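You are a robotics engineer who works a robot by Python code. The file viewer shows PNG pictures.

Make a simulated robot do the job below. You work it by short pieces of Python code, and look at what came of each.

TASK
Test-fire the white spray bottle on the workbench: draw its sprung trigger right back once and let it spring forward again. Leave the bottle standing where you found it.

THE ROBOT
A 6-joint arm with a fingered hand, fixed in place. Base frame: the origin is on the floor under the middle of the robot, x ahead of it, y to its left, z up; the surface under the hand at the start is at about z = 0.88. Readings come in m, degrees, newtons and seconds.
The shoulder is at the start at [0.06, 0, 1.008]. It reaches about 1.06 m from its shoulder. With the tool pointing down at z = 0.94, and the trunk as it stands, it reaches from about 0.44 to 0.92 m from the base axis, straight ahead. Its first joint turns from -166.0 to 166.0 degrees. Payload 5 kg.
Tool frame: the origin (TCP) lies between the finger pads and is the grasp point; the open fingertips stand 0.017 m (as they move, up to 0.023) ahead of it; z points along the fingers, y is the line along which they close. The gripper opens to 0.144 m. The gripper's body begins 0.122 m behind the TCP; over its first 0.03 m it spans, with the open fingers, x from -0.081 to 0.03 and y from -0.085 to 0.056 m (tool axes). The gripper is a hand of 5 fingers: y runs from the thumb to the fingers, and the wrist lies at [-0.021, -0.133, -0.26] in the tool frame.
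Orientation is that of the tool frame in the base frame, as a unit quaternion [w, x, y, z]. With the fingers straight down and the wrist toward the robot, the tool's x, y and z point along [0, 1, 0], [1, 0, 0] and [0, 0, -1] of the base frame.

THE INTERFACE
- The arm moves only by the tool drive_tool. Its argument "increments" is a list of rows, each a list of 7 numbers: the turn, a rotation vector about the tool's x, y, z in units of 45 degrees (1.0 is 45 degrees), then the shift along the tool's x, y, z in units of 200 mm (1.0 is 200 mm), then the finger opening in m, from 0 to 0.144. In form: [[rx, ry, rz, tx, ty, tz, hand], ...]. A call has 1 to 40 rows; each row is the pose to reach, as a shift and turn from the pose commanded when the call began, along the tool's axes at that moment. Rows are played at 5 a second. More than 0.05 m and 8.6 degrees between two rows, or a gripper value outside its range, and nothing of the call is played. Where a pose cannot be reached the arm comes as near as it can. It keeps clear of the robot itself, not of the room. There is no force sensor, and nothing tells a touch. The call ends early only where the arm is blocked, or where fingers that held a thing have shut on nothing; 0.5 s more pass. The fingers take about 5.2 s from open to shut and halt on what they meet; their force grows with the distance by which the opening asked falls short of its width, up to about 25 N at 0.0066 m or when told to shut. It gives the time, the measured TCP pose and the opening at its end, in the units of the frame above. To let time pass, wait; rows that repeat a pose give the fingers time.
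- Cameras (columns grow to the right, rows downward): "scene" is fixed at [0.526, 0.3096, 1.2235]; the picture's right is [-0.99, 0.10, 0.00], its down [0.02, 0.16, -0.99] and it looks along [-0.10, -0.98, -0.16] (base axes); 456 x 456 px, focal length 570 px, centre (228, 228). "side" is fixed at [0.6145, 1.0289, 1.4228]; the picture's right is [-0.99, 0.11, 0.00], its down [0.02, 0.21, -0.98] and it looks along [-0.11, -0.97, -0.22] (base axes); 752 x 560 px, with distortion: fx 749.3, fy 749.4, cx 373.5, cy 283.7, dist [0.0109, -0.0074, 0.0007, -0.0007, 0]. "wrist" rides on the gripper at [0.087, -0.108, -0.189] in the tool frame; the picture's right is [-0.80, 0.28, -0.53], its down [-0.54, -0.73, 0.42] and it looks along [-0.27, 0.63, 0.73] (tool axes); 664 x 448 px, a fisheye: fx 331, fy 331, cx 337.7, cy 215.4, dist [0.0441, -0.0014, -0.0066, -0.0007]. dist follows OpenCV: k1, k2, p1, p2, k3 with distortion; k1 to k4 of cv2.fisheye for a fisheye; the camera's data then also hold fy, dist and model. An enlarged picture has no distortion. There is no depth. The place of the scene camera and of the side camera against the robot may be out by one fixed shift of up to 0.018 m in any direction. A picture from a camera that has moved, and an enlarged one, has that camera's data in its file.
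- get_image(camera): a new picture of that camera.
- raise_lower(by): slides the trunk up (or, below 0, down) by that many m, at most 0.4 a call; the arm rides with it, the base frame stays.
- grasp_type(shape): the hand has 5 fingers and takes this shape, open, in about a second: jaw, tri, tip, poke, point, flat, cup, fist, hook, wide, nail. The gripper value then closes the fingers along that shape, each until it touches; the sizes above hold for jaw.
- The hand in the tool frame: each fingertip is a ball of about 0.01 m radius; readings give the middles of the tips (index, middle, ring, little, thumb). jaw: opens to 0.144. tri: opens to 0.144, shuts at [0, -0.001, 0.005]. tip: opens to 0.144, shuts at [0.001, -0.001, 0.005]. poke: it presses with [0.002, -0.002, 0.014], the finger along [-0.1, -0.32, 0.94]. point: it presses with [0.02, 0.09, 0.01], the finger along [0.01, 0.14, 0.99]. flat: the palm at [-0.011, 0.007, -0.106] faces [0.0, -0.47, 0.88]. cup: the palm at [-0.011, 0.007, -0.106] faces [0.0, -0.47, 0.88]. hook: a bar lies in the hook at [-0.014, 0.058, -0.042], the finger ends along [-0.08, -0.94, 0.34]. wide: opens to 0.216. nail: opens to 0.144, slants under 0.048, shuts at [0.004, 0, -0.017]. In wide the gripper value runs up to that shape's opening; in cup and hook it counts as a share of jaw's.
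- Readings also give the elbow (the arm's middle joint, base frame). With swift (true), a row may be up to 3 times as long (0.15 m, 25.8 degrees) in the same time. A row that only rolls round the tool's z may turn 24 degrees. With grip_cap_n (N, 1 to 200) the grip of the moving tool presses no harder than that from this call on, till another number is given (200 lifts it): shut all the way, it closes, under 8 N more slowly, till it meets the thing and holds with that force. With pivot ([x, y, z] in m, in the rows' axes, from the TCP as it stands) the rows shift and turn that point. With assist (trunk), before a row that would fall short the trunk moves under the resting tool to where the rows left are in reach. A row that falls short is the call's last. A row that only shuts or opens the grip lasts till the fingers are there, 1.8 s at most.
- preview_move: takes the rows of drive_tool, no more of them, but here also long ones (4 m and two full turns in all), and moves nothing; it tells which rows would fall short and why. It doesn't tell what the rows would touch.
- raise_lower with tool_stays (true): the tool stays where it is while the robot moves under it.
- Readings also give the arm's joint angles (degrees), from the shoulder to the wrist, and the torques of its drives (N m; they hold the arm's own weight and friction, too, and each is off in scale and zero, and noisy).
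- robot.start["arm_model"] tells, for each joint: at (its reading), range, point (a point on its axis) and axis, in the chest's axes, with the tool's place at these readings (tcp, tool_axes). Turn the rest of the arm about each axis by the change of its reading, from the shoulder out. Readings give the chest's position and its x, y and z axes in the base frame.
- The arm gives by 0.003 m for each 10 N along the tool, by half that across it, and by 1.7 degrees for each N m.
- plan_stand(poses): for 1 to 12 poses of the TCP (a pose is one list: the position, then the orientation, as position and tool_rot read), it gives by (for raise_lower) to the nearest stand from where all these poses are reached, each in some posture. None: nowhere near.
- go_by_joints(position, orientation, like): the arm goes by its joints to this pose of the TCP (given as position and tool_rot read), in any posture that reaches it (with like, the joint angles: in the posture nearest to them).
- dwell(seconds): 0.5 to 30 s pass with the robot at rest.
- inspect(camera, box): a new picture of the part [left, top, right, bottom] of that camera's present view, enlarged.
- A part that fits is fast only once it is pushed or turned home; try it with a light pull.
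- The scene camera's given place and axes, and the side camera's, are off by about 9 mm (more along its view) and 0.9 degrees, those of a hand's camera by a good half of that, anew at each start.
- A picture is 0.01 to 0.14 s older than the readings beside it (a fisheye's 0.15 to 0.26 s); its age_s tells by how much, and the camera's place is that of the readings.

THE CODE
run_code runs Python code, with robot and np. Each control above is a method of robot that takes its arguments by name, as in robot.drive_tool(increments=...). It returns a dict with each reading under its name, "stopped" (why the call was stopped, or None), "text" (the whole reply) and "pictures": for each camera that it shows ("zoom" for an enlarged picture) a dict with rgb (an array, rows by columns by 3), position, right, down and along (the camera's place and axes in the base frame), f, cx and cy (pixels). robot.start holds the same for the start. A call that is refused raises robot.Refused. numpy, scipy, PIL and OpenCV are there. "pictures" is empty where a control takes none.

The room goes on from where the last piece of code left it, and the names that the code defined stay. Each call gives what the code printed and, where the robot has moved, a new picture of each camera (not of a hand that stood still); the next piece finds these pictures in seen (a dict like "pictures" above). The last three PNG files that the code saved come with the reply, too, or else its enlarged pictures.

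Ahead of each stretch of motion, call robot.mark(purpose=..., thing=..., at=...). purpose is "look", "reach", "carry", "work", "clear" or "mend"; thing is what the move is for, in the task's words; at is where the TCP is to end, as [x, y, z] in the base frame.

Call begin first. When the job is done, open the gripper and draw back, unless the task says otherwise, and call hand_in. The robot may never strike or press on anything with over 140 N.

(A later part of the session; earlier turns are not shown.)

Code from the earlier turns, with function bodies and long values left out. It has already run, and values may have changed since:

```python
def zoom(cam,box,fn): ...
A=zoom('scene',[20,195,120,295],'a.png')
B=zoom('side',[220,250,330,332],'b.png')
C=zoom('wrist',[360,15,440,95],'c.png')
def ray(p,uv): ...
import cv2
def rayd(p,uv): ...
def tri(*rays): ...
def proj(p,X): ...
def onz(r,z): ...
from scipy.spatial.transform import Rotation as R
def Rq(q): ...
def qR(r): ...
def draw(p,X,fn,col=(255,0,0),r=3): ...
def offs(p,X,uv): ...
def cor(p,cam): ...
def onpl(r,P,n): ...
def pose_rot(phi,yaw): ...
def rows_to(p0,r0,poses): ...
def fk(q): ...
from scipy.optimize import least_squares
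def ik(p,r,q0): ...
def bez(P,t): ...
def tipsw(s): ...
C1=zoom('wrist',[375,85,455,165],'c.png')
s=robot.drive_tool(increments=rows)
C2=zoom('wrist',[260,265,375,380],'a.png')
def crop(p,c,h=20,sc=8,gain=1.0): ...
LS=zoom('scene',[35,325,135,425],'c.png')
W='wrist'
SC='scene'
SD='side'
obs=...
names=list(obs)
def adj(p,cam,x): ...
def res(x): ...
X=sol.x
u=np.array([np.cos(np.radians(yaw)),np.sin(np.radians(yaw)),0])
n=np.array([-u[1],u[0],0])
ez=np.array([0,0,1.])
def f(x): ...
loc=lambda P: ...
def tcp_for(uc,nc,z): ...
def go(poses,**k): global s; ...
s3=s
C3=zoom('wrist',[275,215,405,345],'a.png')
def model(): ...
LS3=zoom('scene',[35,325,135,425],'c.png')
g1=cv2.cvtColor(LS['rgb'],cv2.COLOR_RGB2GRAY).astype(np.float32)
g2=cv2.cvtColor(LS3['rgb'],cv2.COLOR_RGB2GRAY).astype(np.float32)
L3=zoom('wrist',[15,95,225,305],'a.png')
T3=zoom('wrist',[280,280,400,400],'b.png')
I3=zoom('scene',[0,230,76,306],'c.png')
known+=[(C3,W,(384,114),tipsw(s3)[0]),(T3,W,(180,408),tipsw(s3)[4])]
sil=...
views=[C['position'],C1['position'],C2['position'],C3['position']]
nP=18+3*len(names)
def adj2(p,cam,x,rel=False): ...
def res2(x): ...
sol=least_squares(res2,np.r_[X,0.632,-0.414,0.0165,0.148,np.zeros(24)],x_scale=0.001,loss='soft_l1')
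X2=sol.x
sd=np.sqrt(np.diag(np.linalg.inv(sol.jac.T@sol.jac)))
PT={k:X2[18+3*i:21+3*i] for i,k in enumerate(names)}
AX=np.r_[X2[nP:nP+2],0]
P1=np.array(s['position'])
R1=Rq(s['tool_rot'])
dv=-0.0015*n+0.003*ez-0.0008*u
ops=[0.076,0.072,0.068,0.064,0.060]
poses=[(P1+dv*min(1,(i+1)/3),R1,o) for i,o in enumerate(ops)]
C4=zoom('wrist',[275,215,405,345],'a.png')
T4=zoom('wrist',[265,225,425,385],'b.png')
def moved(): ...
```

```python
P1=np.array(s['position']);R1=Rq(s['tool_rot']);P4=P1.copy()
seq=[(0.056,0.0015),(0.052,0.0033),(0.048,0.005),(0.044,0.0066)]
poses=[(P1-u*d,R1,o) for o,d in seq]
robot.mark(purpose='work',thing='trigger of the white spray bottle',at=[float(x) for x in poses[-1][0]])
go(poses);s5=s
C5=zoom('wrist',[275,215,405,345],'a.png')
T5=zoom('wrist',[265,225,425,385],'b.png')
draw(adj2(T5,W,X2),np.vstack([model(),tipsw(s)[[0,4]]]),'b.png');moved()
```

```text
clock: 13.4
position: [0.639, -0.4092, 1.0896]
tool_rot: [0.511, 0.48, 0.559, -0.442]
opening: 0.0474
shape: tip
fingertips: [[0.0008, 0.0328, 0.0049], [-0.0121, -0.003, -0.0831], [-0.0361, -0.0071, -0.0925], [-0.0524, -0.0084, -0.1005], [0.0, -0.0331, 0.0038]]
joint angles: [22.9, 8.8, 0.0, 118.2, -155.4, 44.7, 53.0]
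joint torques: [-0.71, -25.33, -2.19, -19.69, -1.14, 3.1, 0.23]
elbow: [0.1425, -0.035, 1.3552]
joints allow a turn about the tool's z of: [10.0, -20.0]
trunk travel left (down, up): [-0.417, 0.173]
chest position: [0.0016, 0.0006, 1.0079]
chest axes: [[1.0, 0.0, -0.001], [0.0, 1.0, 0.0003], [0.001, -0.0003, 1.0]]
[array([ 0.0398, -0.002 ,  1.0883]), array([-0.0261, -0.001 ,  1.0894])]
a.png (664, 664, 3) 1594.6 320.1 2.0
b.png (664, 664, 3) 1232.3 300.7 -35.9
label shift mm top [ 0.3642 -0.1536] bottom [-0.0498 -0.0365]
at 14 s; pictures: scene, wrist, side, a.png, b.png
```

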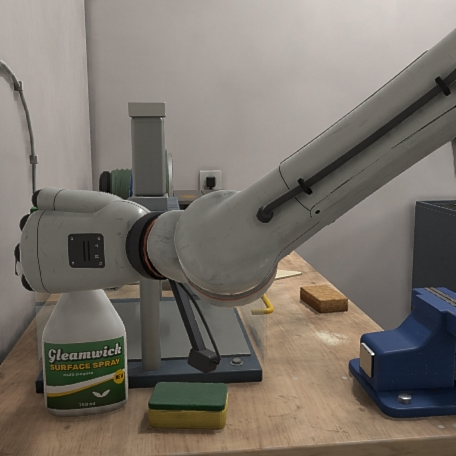

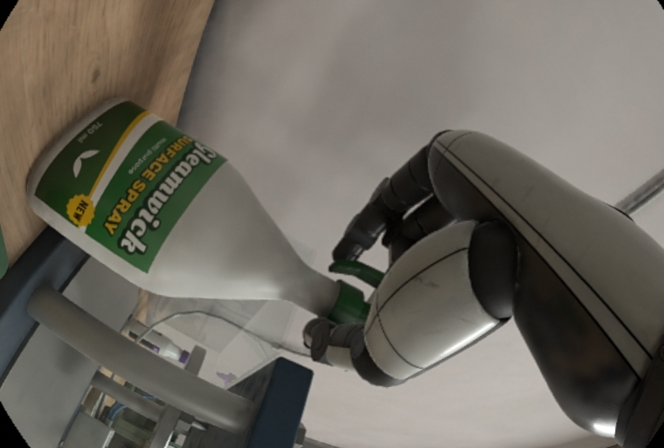

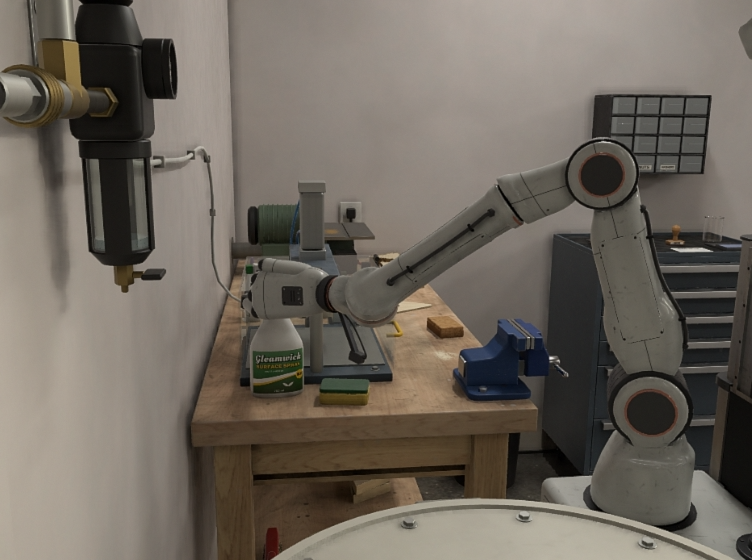

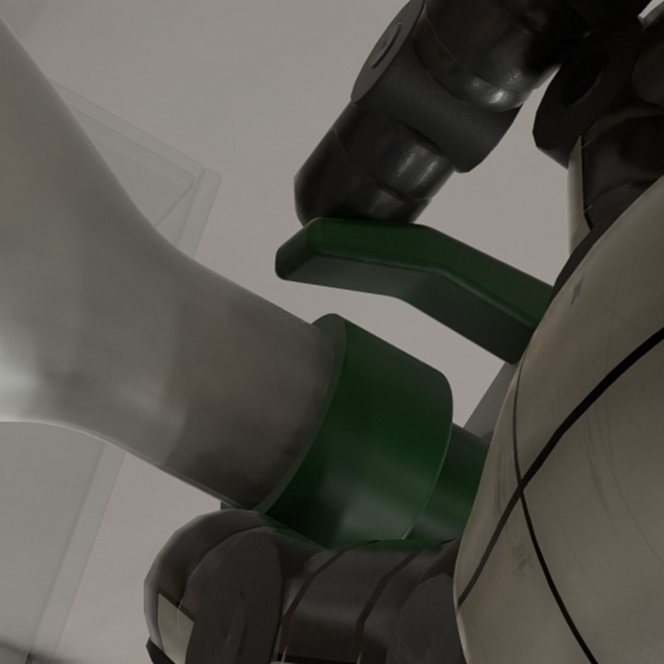

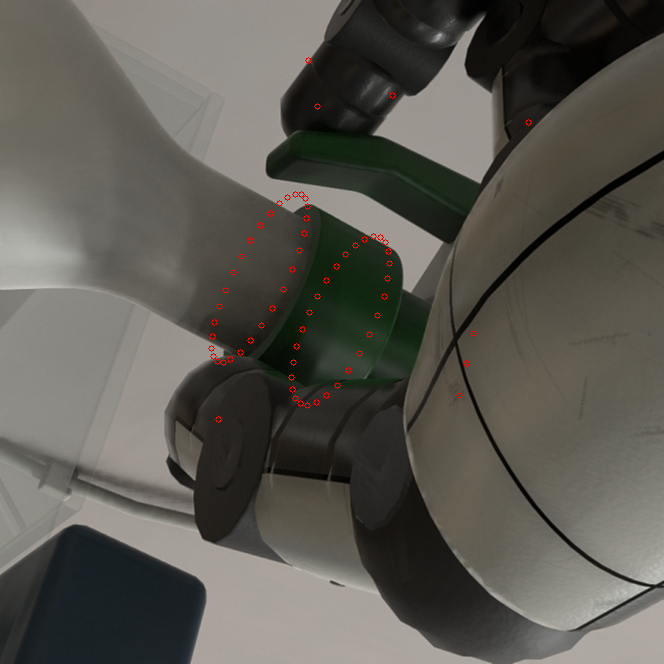

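```python
def trig(p,knee,tip):
    q=adj2(p,W,X2);k=loc(onpl(ray(q,knee),AX+n*0.0057,n));t=loc(onpl(ray(q,tip),AX+n*0.0057,n));d=k-t
    print(k,t,'angle',np.degrees(np.arctan2(d[0],d[2])))
trig(C3,(439,220),(331,179));trig(C4,(434,211),(325,173));trig(C5,(426,226),(317,218))
P1=np.array(s['position']);R1=Rq(s['tool_rot'])
seq=[(0.040,0.0008),(0.036,0.0016)]
poses=[(P1-u*d,R1,o) for o,d in seq]
robot.mark(purpose='work',thing='trigger of the white spray bottle',at=[float(x) for x in poses[-1][0]])
go(poses);s6=s
C6=zoom('wrist',[275,215,405,345],'a.png')
T6=zoom('wrist',[265,225,425,385],'b.png')
draw(adj2(T6,W,X2),np.vstack([model(),tipsw(s)[[0,4]]]),'b.png');moved()
```

```text
[0.0462 0.0057 1.0995] [0.043  0.0057 1.0806] angle 9.43239272029959
[0.045  0.0057 1.1   ] [0.0413 0.0057 1.0813] angle 11.333629956668876
[0.0358 0.0057 1.1007] [0.0276 0.0057 1.0838] angle 26.122078659272216
clock: 14.7
position: [0.6379, -0.4086, 1.091]
tool_rot: [0.511, 0.48, 0.559, -0.442]
opening: 0.0464
shape: tip
fingertips: [[0.0011, 0.0318, 0.0052], [-0.0121, -0.003, -0.0831], [-0.0361, -0.0071, -0.0925], [-0.0524, -0.0084, -0.1005], [0.0, -0.0324, 0.0039]]
joint angles: [23.0, 8.6, 0.0, 118.5, -155.6, 44.7, 53.2]
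joint torques: [-0.16, -24.15, -2.37, -18.99, -0.88, 2.89, 0.25]
elbow: [0.141, -0.036, 1.3546]
joints allow a turn about the tool's z of: [10.0, -20.0]
trunk travel left (down, up): [-0.417, 0.173]
chest position: [0.0015, 0.0006, 1.0079]
chest axes: [[1.0, 0.0, -0.0009], [0.0, 1.0, 0.0003], [0.0009, -0.0003, 1.0]]
[array([ 0.0378, -0.0015,  1.0893]), array([-0.0264, -0.0003,  1.0908])]
a.png (664, 664, 3) 1594.6 320.1 2.0
b.png (664, 664, 3) 1232.3 300.7 -35.9
label shift mm top [0.484  0.0856] bottom [-0.0492  0.0057]
at 15 s; pictures: scene, wrist, side, a.png, b.png
```

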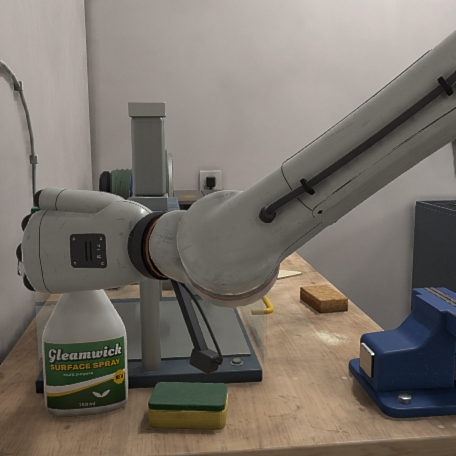

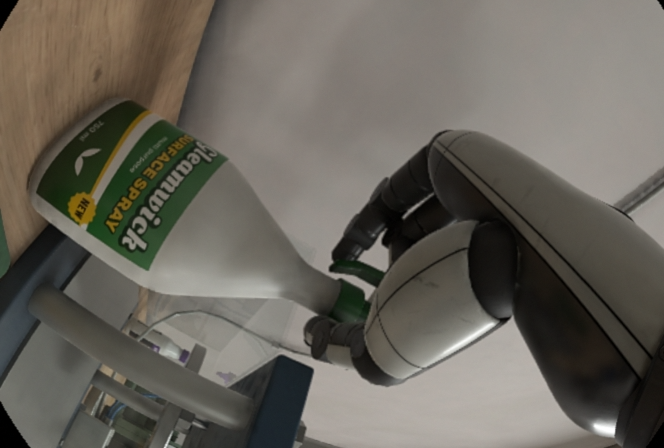

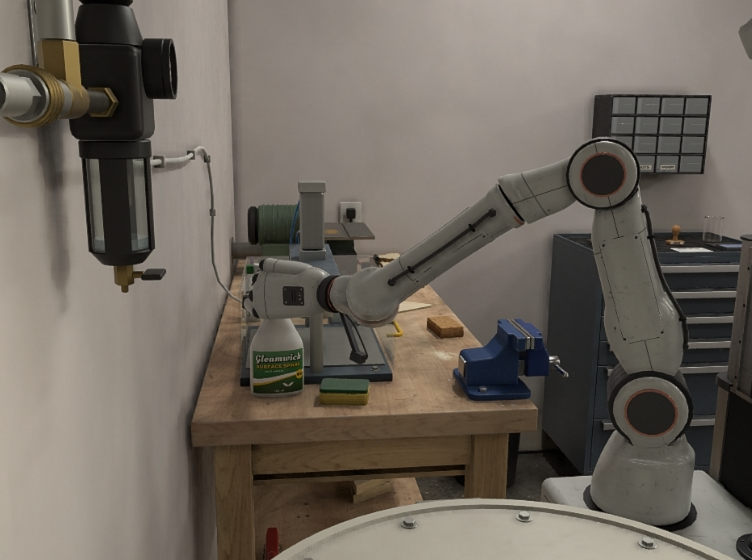

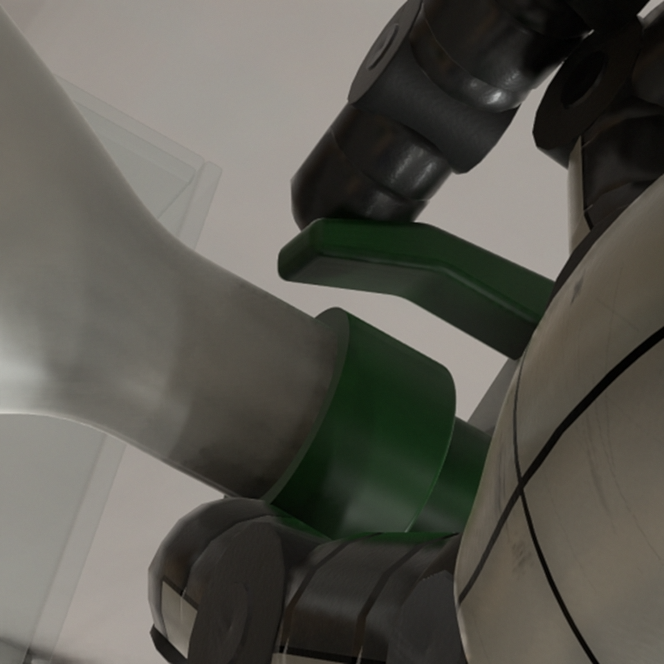

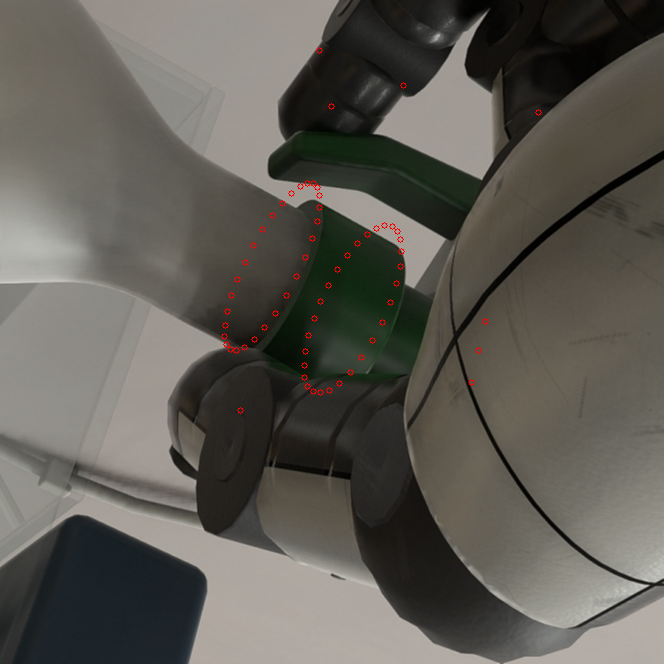

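```python
robot.mark(purpose='work',thing='trigger of the white spray bottle',at=[float(x) for x in s['position']])
s=robot.drive_tool(increments=[[0,0,0,0,0,0,0.029]]);print(s['text']);s7=s
C7=zoom('wrist',[275,215,405,345],'a.png');moved()
def track(pa,pb,c,h=28):
    ga=cv2.cvtColor(pa['rgb'],cv2.COLOR_RGB2GRAY);gb=cv2.cvtColor(pb['rgb'],cv2.COLOR_RGB2GRAY)
    t=ga[c[1]-h:c[1]+h,c[0]-h:c[0]+h];m=cv2.matchTemplate(gb[c[1]-h-25:c[1]+h+25,c[0]-h-25:c[0]+h+25],t,cv2.TM_CCOEFF_NORMED)
    l=cv2.minMaxLoc(m)[3];return (l[0]-25,l[1]-25)
for nm,c_ in [('trig tip',(285,265)),('trig root',(500,350)),('collar',(333,318)),('collar2',(447,380)),('index',(300,175)),('thumb',(175,530))]:
    print(nm,track(C5,C6,c_),track(C6,C7,c_))
trig(C6,(429,224),(319,218))
```

```text
clock: 15.1
position: [0.6379, -0.4086, 1.091]
tool_rot: [0.511, 0.48, 0.559, -0.442]
opening: 0.0464
shape: tip
fingertips: [[0.0011, 0.0318, 0.0052], [-0.0121, -0.003, -0.0831], [-0.0361, -0.0071, -0.0925], [-0.0524, -0.0084, -0.1005], [0.0, -0.0324, 0.0039]]
joint angles: [23.0, 8.6, 0.0, 118.5, -155.6, 44.7, 53.2]
joint torques: [-0.17, -24.51, -2.05, -18.54, -0.92, 2.82, 0.3]
elbow: [0.141, -0.036, 1.3546]
joints allow a turn about the tool's z of: [10.0, -20.0]
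trunk travel left (down, up): [-0.417, 0.173]
chest position: [0.0015, 0.0006, 1.0079]
chest axes: [[1.0, 0.0, -0.0009], [0.0, 1.0, 0.0003], [0.0009, -0.0003, 1.0]]
a.png (664, 664, 3) 1594.6 320.1 2.0
label shift mm top [0.4637 0.0885] bottom [-0.0635  0.0189]
trig tip (3, 1) (0, 0)
trig root (2, -4) (0, 0)
collar (4, -5) (1, 0)
collar2 (3, -6) (1, 0)
index (-3, 2) (0, 0)
thumb (4, -12) (1, 0)
[0.033  0.0057 1.0994] [0.0243 0.0057 1.0825] angle 27.23289324357342
at 15 s; pictures: scene, wrist, side, a.png
```

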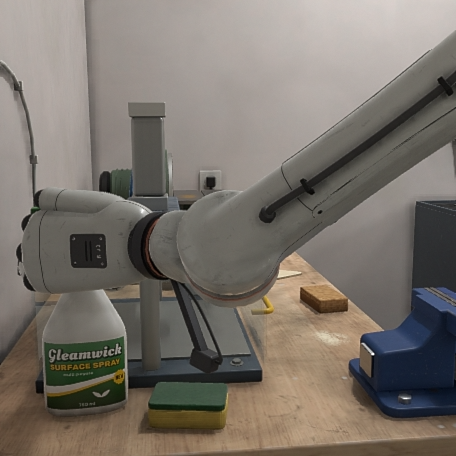

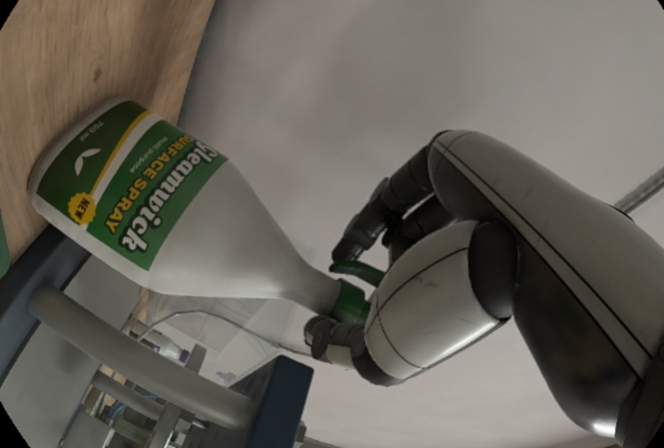

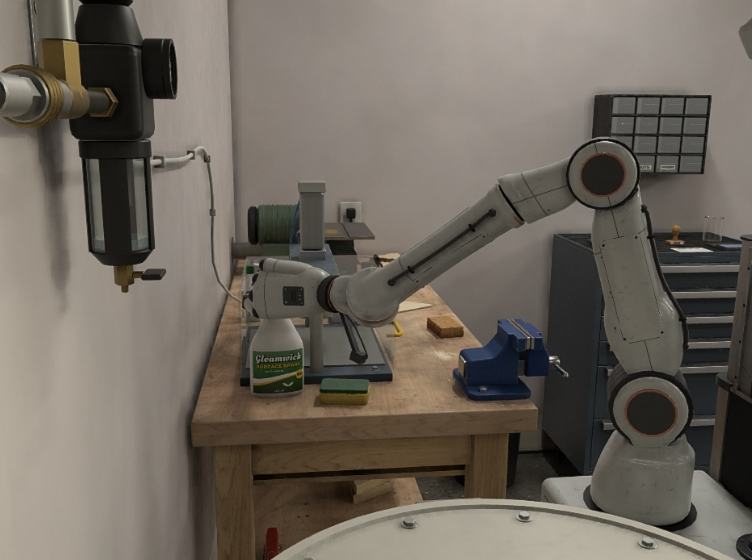

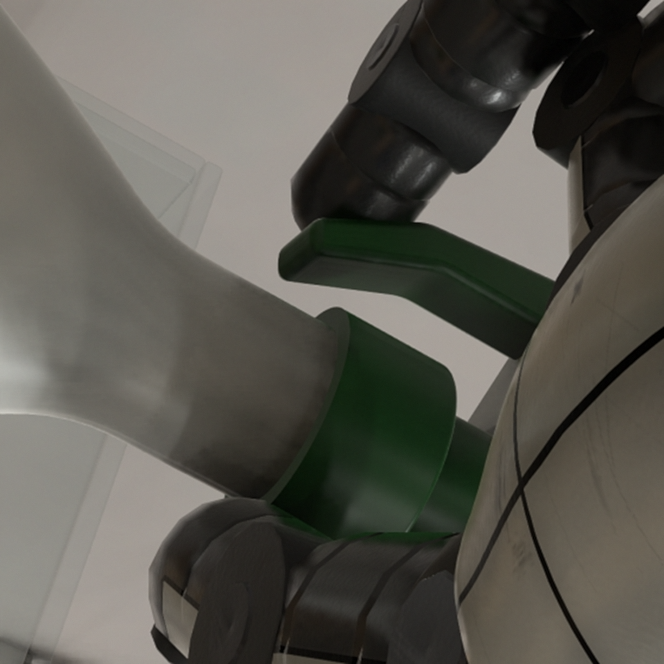

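```python
P1=np.array(s['position']);R1=Rq(s['tool_rot'])
seq=[(0.046,0,0),(0.050,0.0025,0),(0.054,0.0048,0),(0.058,0.0068,0),(0.062,0.0082,0),(0.067,0.0088,0.0005),(0.072,0.009,0.002),(0.077,0.009,0.003),(0.081,0.009,0.0033)]
poses=[(P1+u*d-ez*dz,R1,o) for o,d,dz in seq]
robot.mark(purpose='work',thing='trigger of the white spray bottle',at=[float(x) for x in poses[-1][0]])
go(poses);s8=s
C8=zoom('wrist',[275,215,405,345],'a.png')
draw(adj2(C8,W,X2),np.vstack([model(),tipsw(s)[[0,4]]]),'a.png');moved()
```

```text
clock: 17.3
position: [0.645, -0.4066, 1.0879]
tool_rot: [0.511, 0.483, 0.557, -0.441]
opening: 0.0787
shape: tip
fingertips: [[0.0001, 0.0499, 0.0061], [-0.0116, -0.0051, -0.0669], [-0.0353, -0.0105, -0.0788], [-0.0527, -0.011, -0.088], [0.0005, -0.0509, 0.0035]]
joint angles: [22.4, 9.9, 0.0, 117.3, -155.2, 45.4, 52.9]
joint torques: [-0.47, -24.61, -2.14, -17.49, -0.91, 2.54, 0.18]
elbow: [0.1482, -0.0369, 1.3481]
joints allow a turn about the tool's z of: [10.0, -20.0]
trunk travel left (down, up): [-0.417, 0.173]
chest position: [0.0015, 0.0007, 1.0079]
chest axes: [[1.0, 0.0, -0.0009], [0.0, 1.0, 0.0002], [0.0009, -0.0002, 1.0]]
[array([ 0.0632, -0.0018,  1.0874]), array([-0.0376,  0.0012,  1.087 ])]
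a.png (664, 664, 3) 1594.6 320.1 2.0
label shift mm top [-0.2874 -0.1646] bottom [-0.342  -0.0137]
at 17 s; pictures: scene, wrist, side, a.png
```

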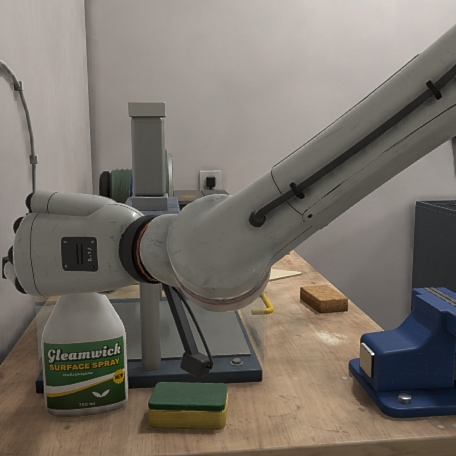

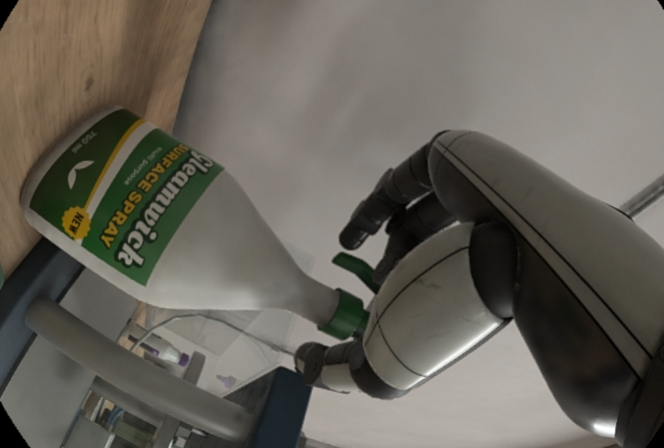

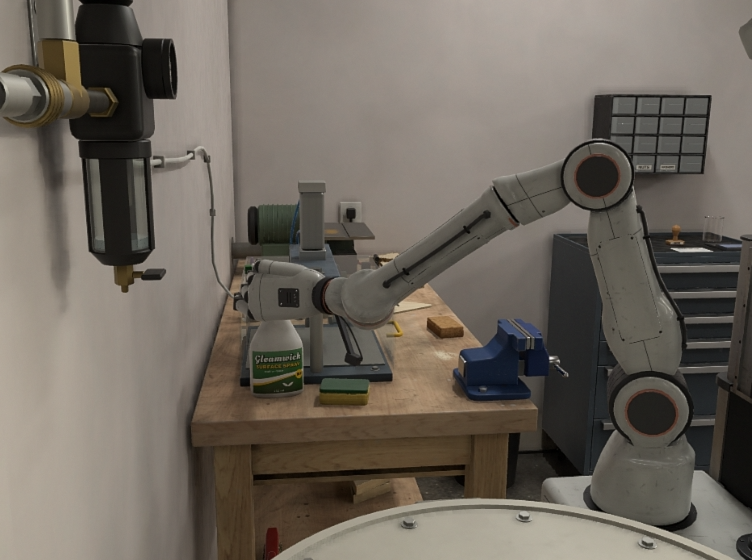

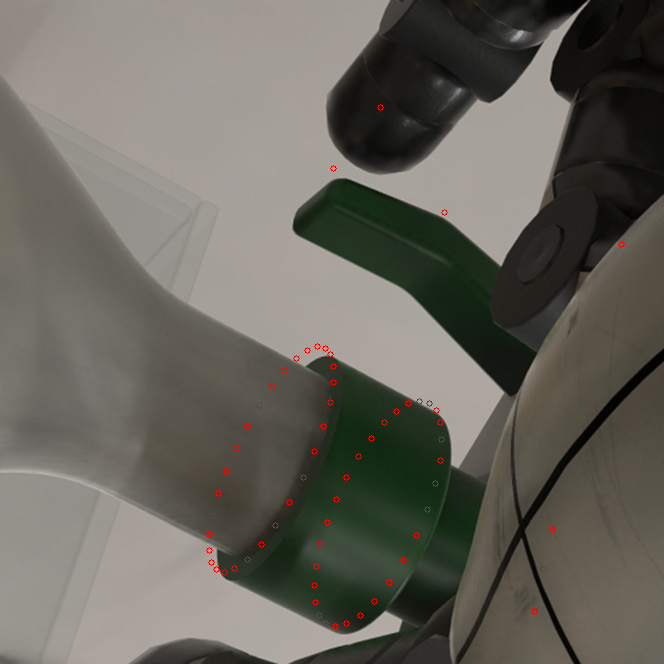

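```python
P1=np.array(s['position']);R1=Rq(s['tool_rot'])
end=P1+n*0.125-u*0.03+ez*0.05
N=10;poses=[];o=0.081
for i in range(1,N+1):
    t0=i/N;t=t0*t0*(3-2*t0)
    if i>=3:o+=0.0055
    poses.append((bez([P1,P1+n*0.06,P1+n*0.11,end],t),R1,o))
robot.mark(purpose='clear',thing='white spray bottle',at=[float(x) for x in end])
go(poses);moved()
Z=zoom('wrist',[10,170,330,448],'a.png')
Z2=zoom('scene',[0,215,215,430],'b.png')
```

```text
clock: 19.8
position: [0.5986, -0.2871, 1.1382]
tool_rot: [0.512, 0.483, 0.558, -0.44]
opening: 0.1262
shape: tip
fingertips: [[-0.0001, 0.0719, 0.006], [-0.0116, -0.0051, -0.0669], [-0.0353, -0.0105, -0.0788], [-0.0527, -0.011, -0.088], [-0.0001, -0.0736, 0.0035]]
joint angles: [8.0, -6.0, 0.0, 127.6, -134.9, 51.3, 32.8]
joint torques: [-0.69, -18.39, -1.72, -18.06, -1.54, 1.78, 0.16]
elbow: [0.0617, 0.0017, 1.3642]
joints allow a turn about the tool's z of: [40.0, -140.0]
trunk travel left (down, up): [-0.417, 0.173]
chest position: [0.0012, 0.001, 1.0079]
chest axes: [[1.0, 0.0, -0.0006], [0.0, 1.0, -0.0001], [0.0006, 0.0001, 1.0]]
[array([0.057 , 0.1234, 1.138 ]), array([-0.0885,  0.1261,  1.1377])]
label shift mm top [-0.2865 -0.1671] bottom [-0.338  -0.0129]
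a.png (664, 664, 3) 283.4 607.5 56.1
b.png (456, 456, 3) 1209.3 483.6 27.6
at 20 s; pictures: scene, wrist, side, a.png, b.png
```

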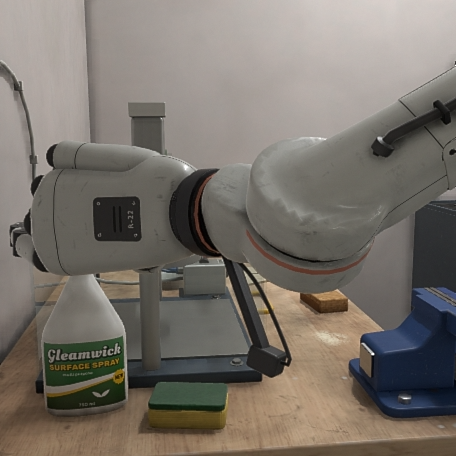

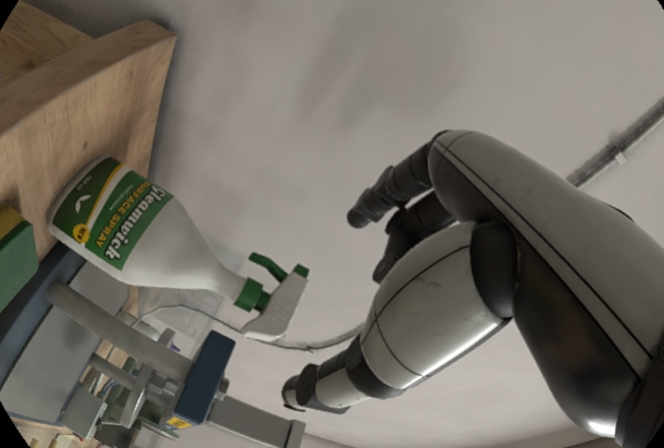

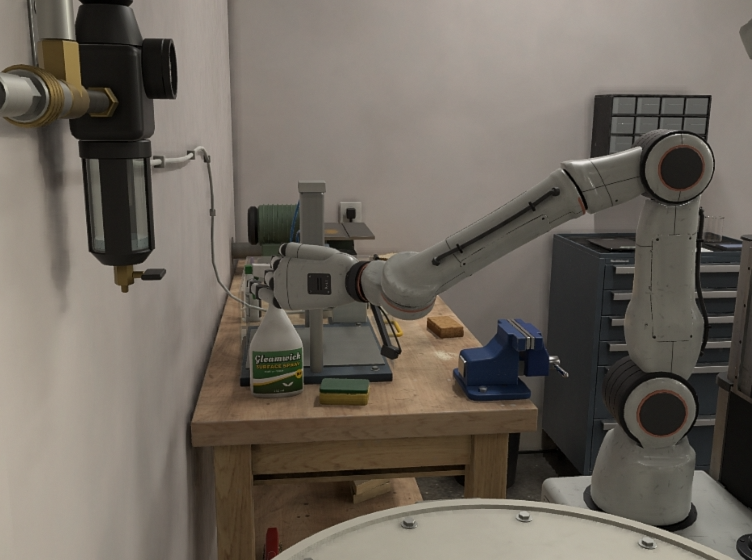

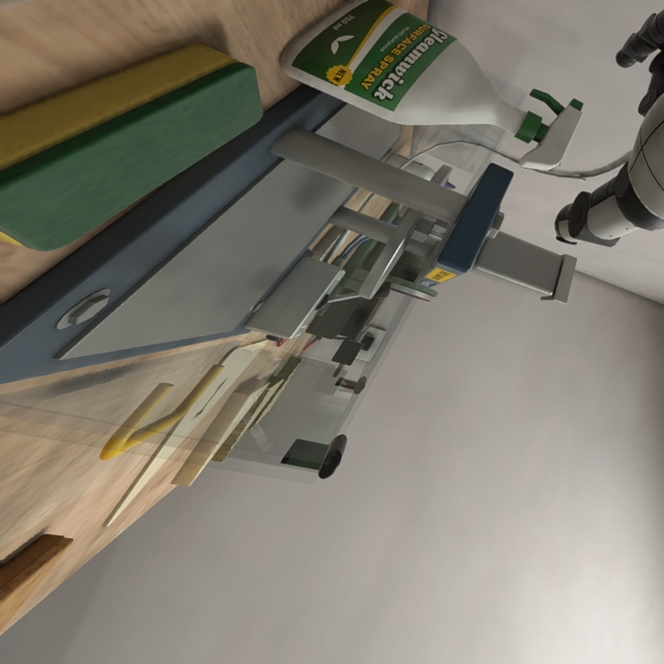

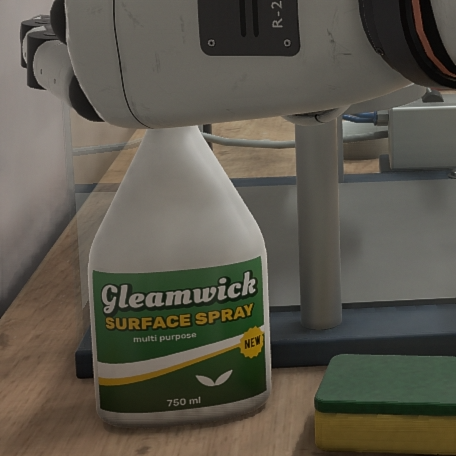

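Request:
hand_in()

```text
Handed in.
```

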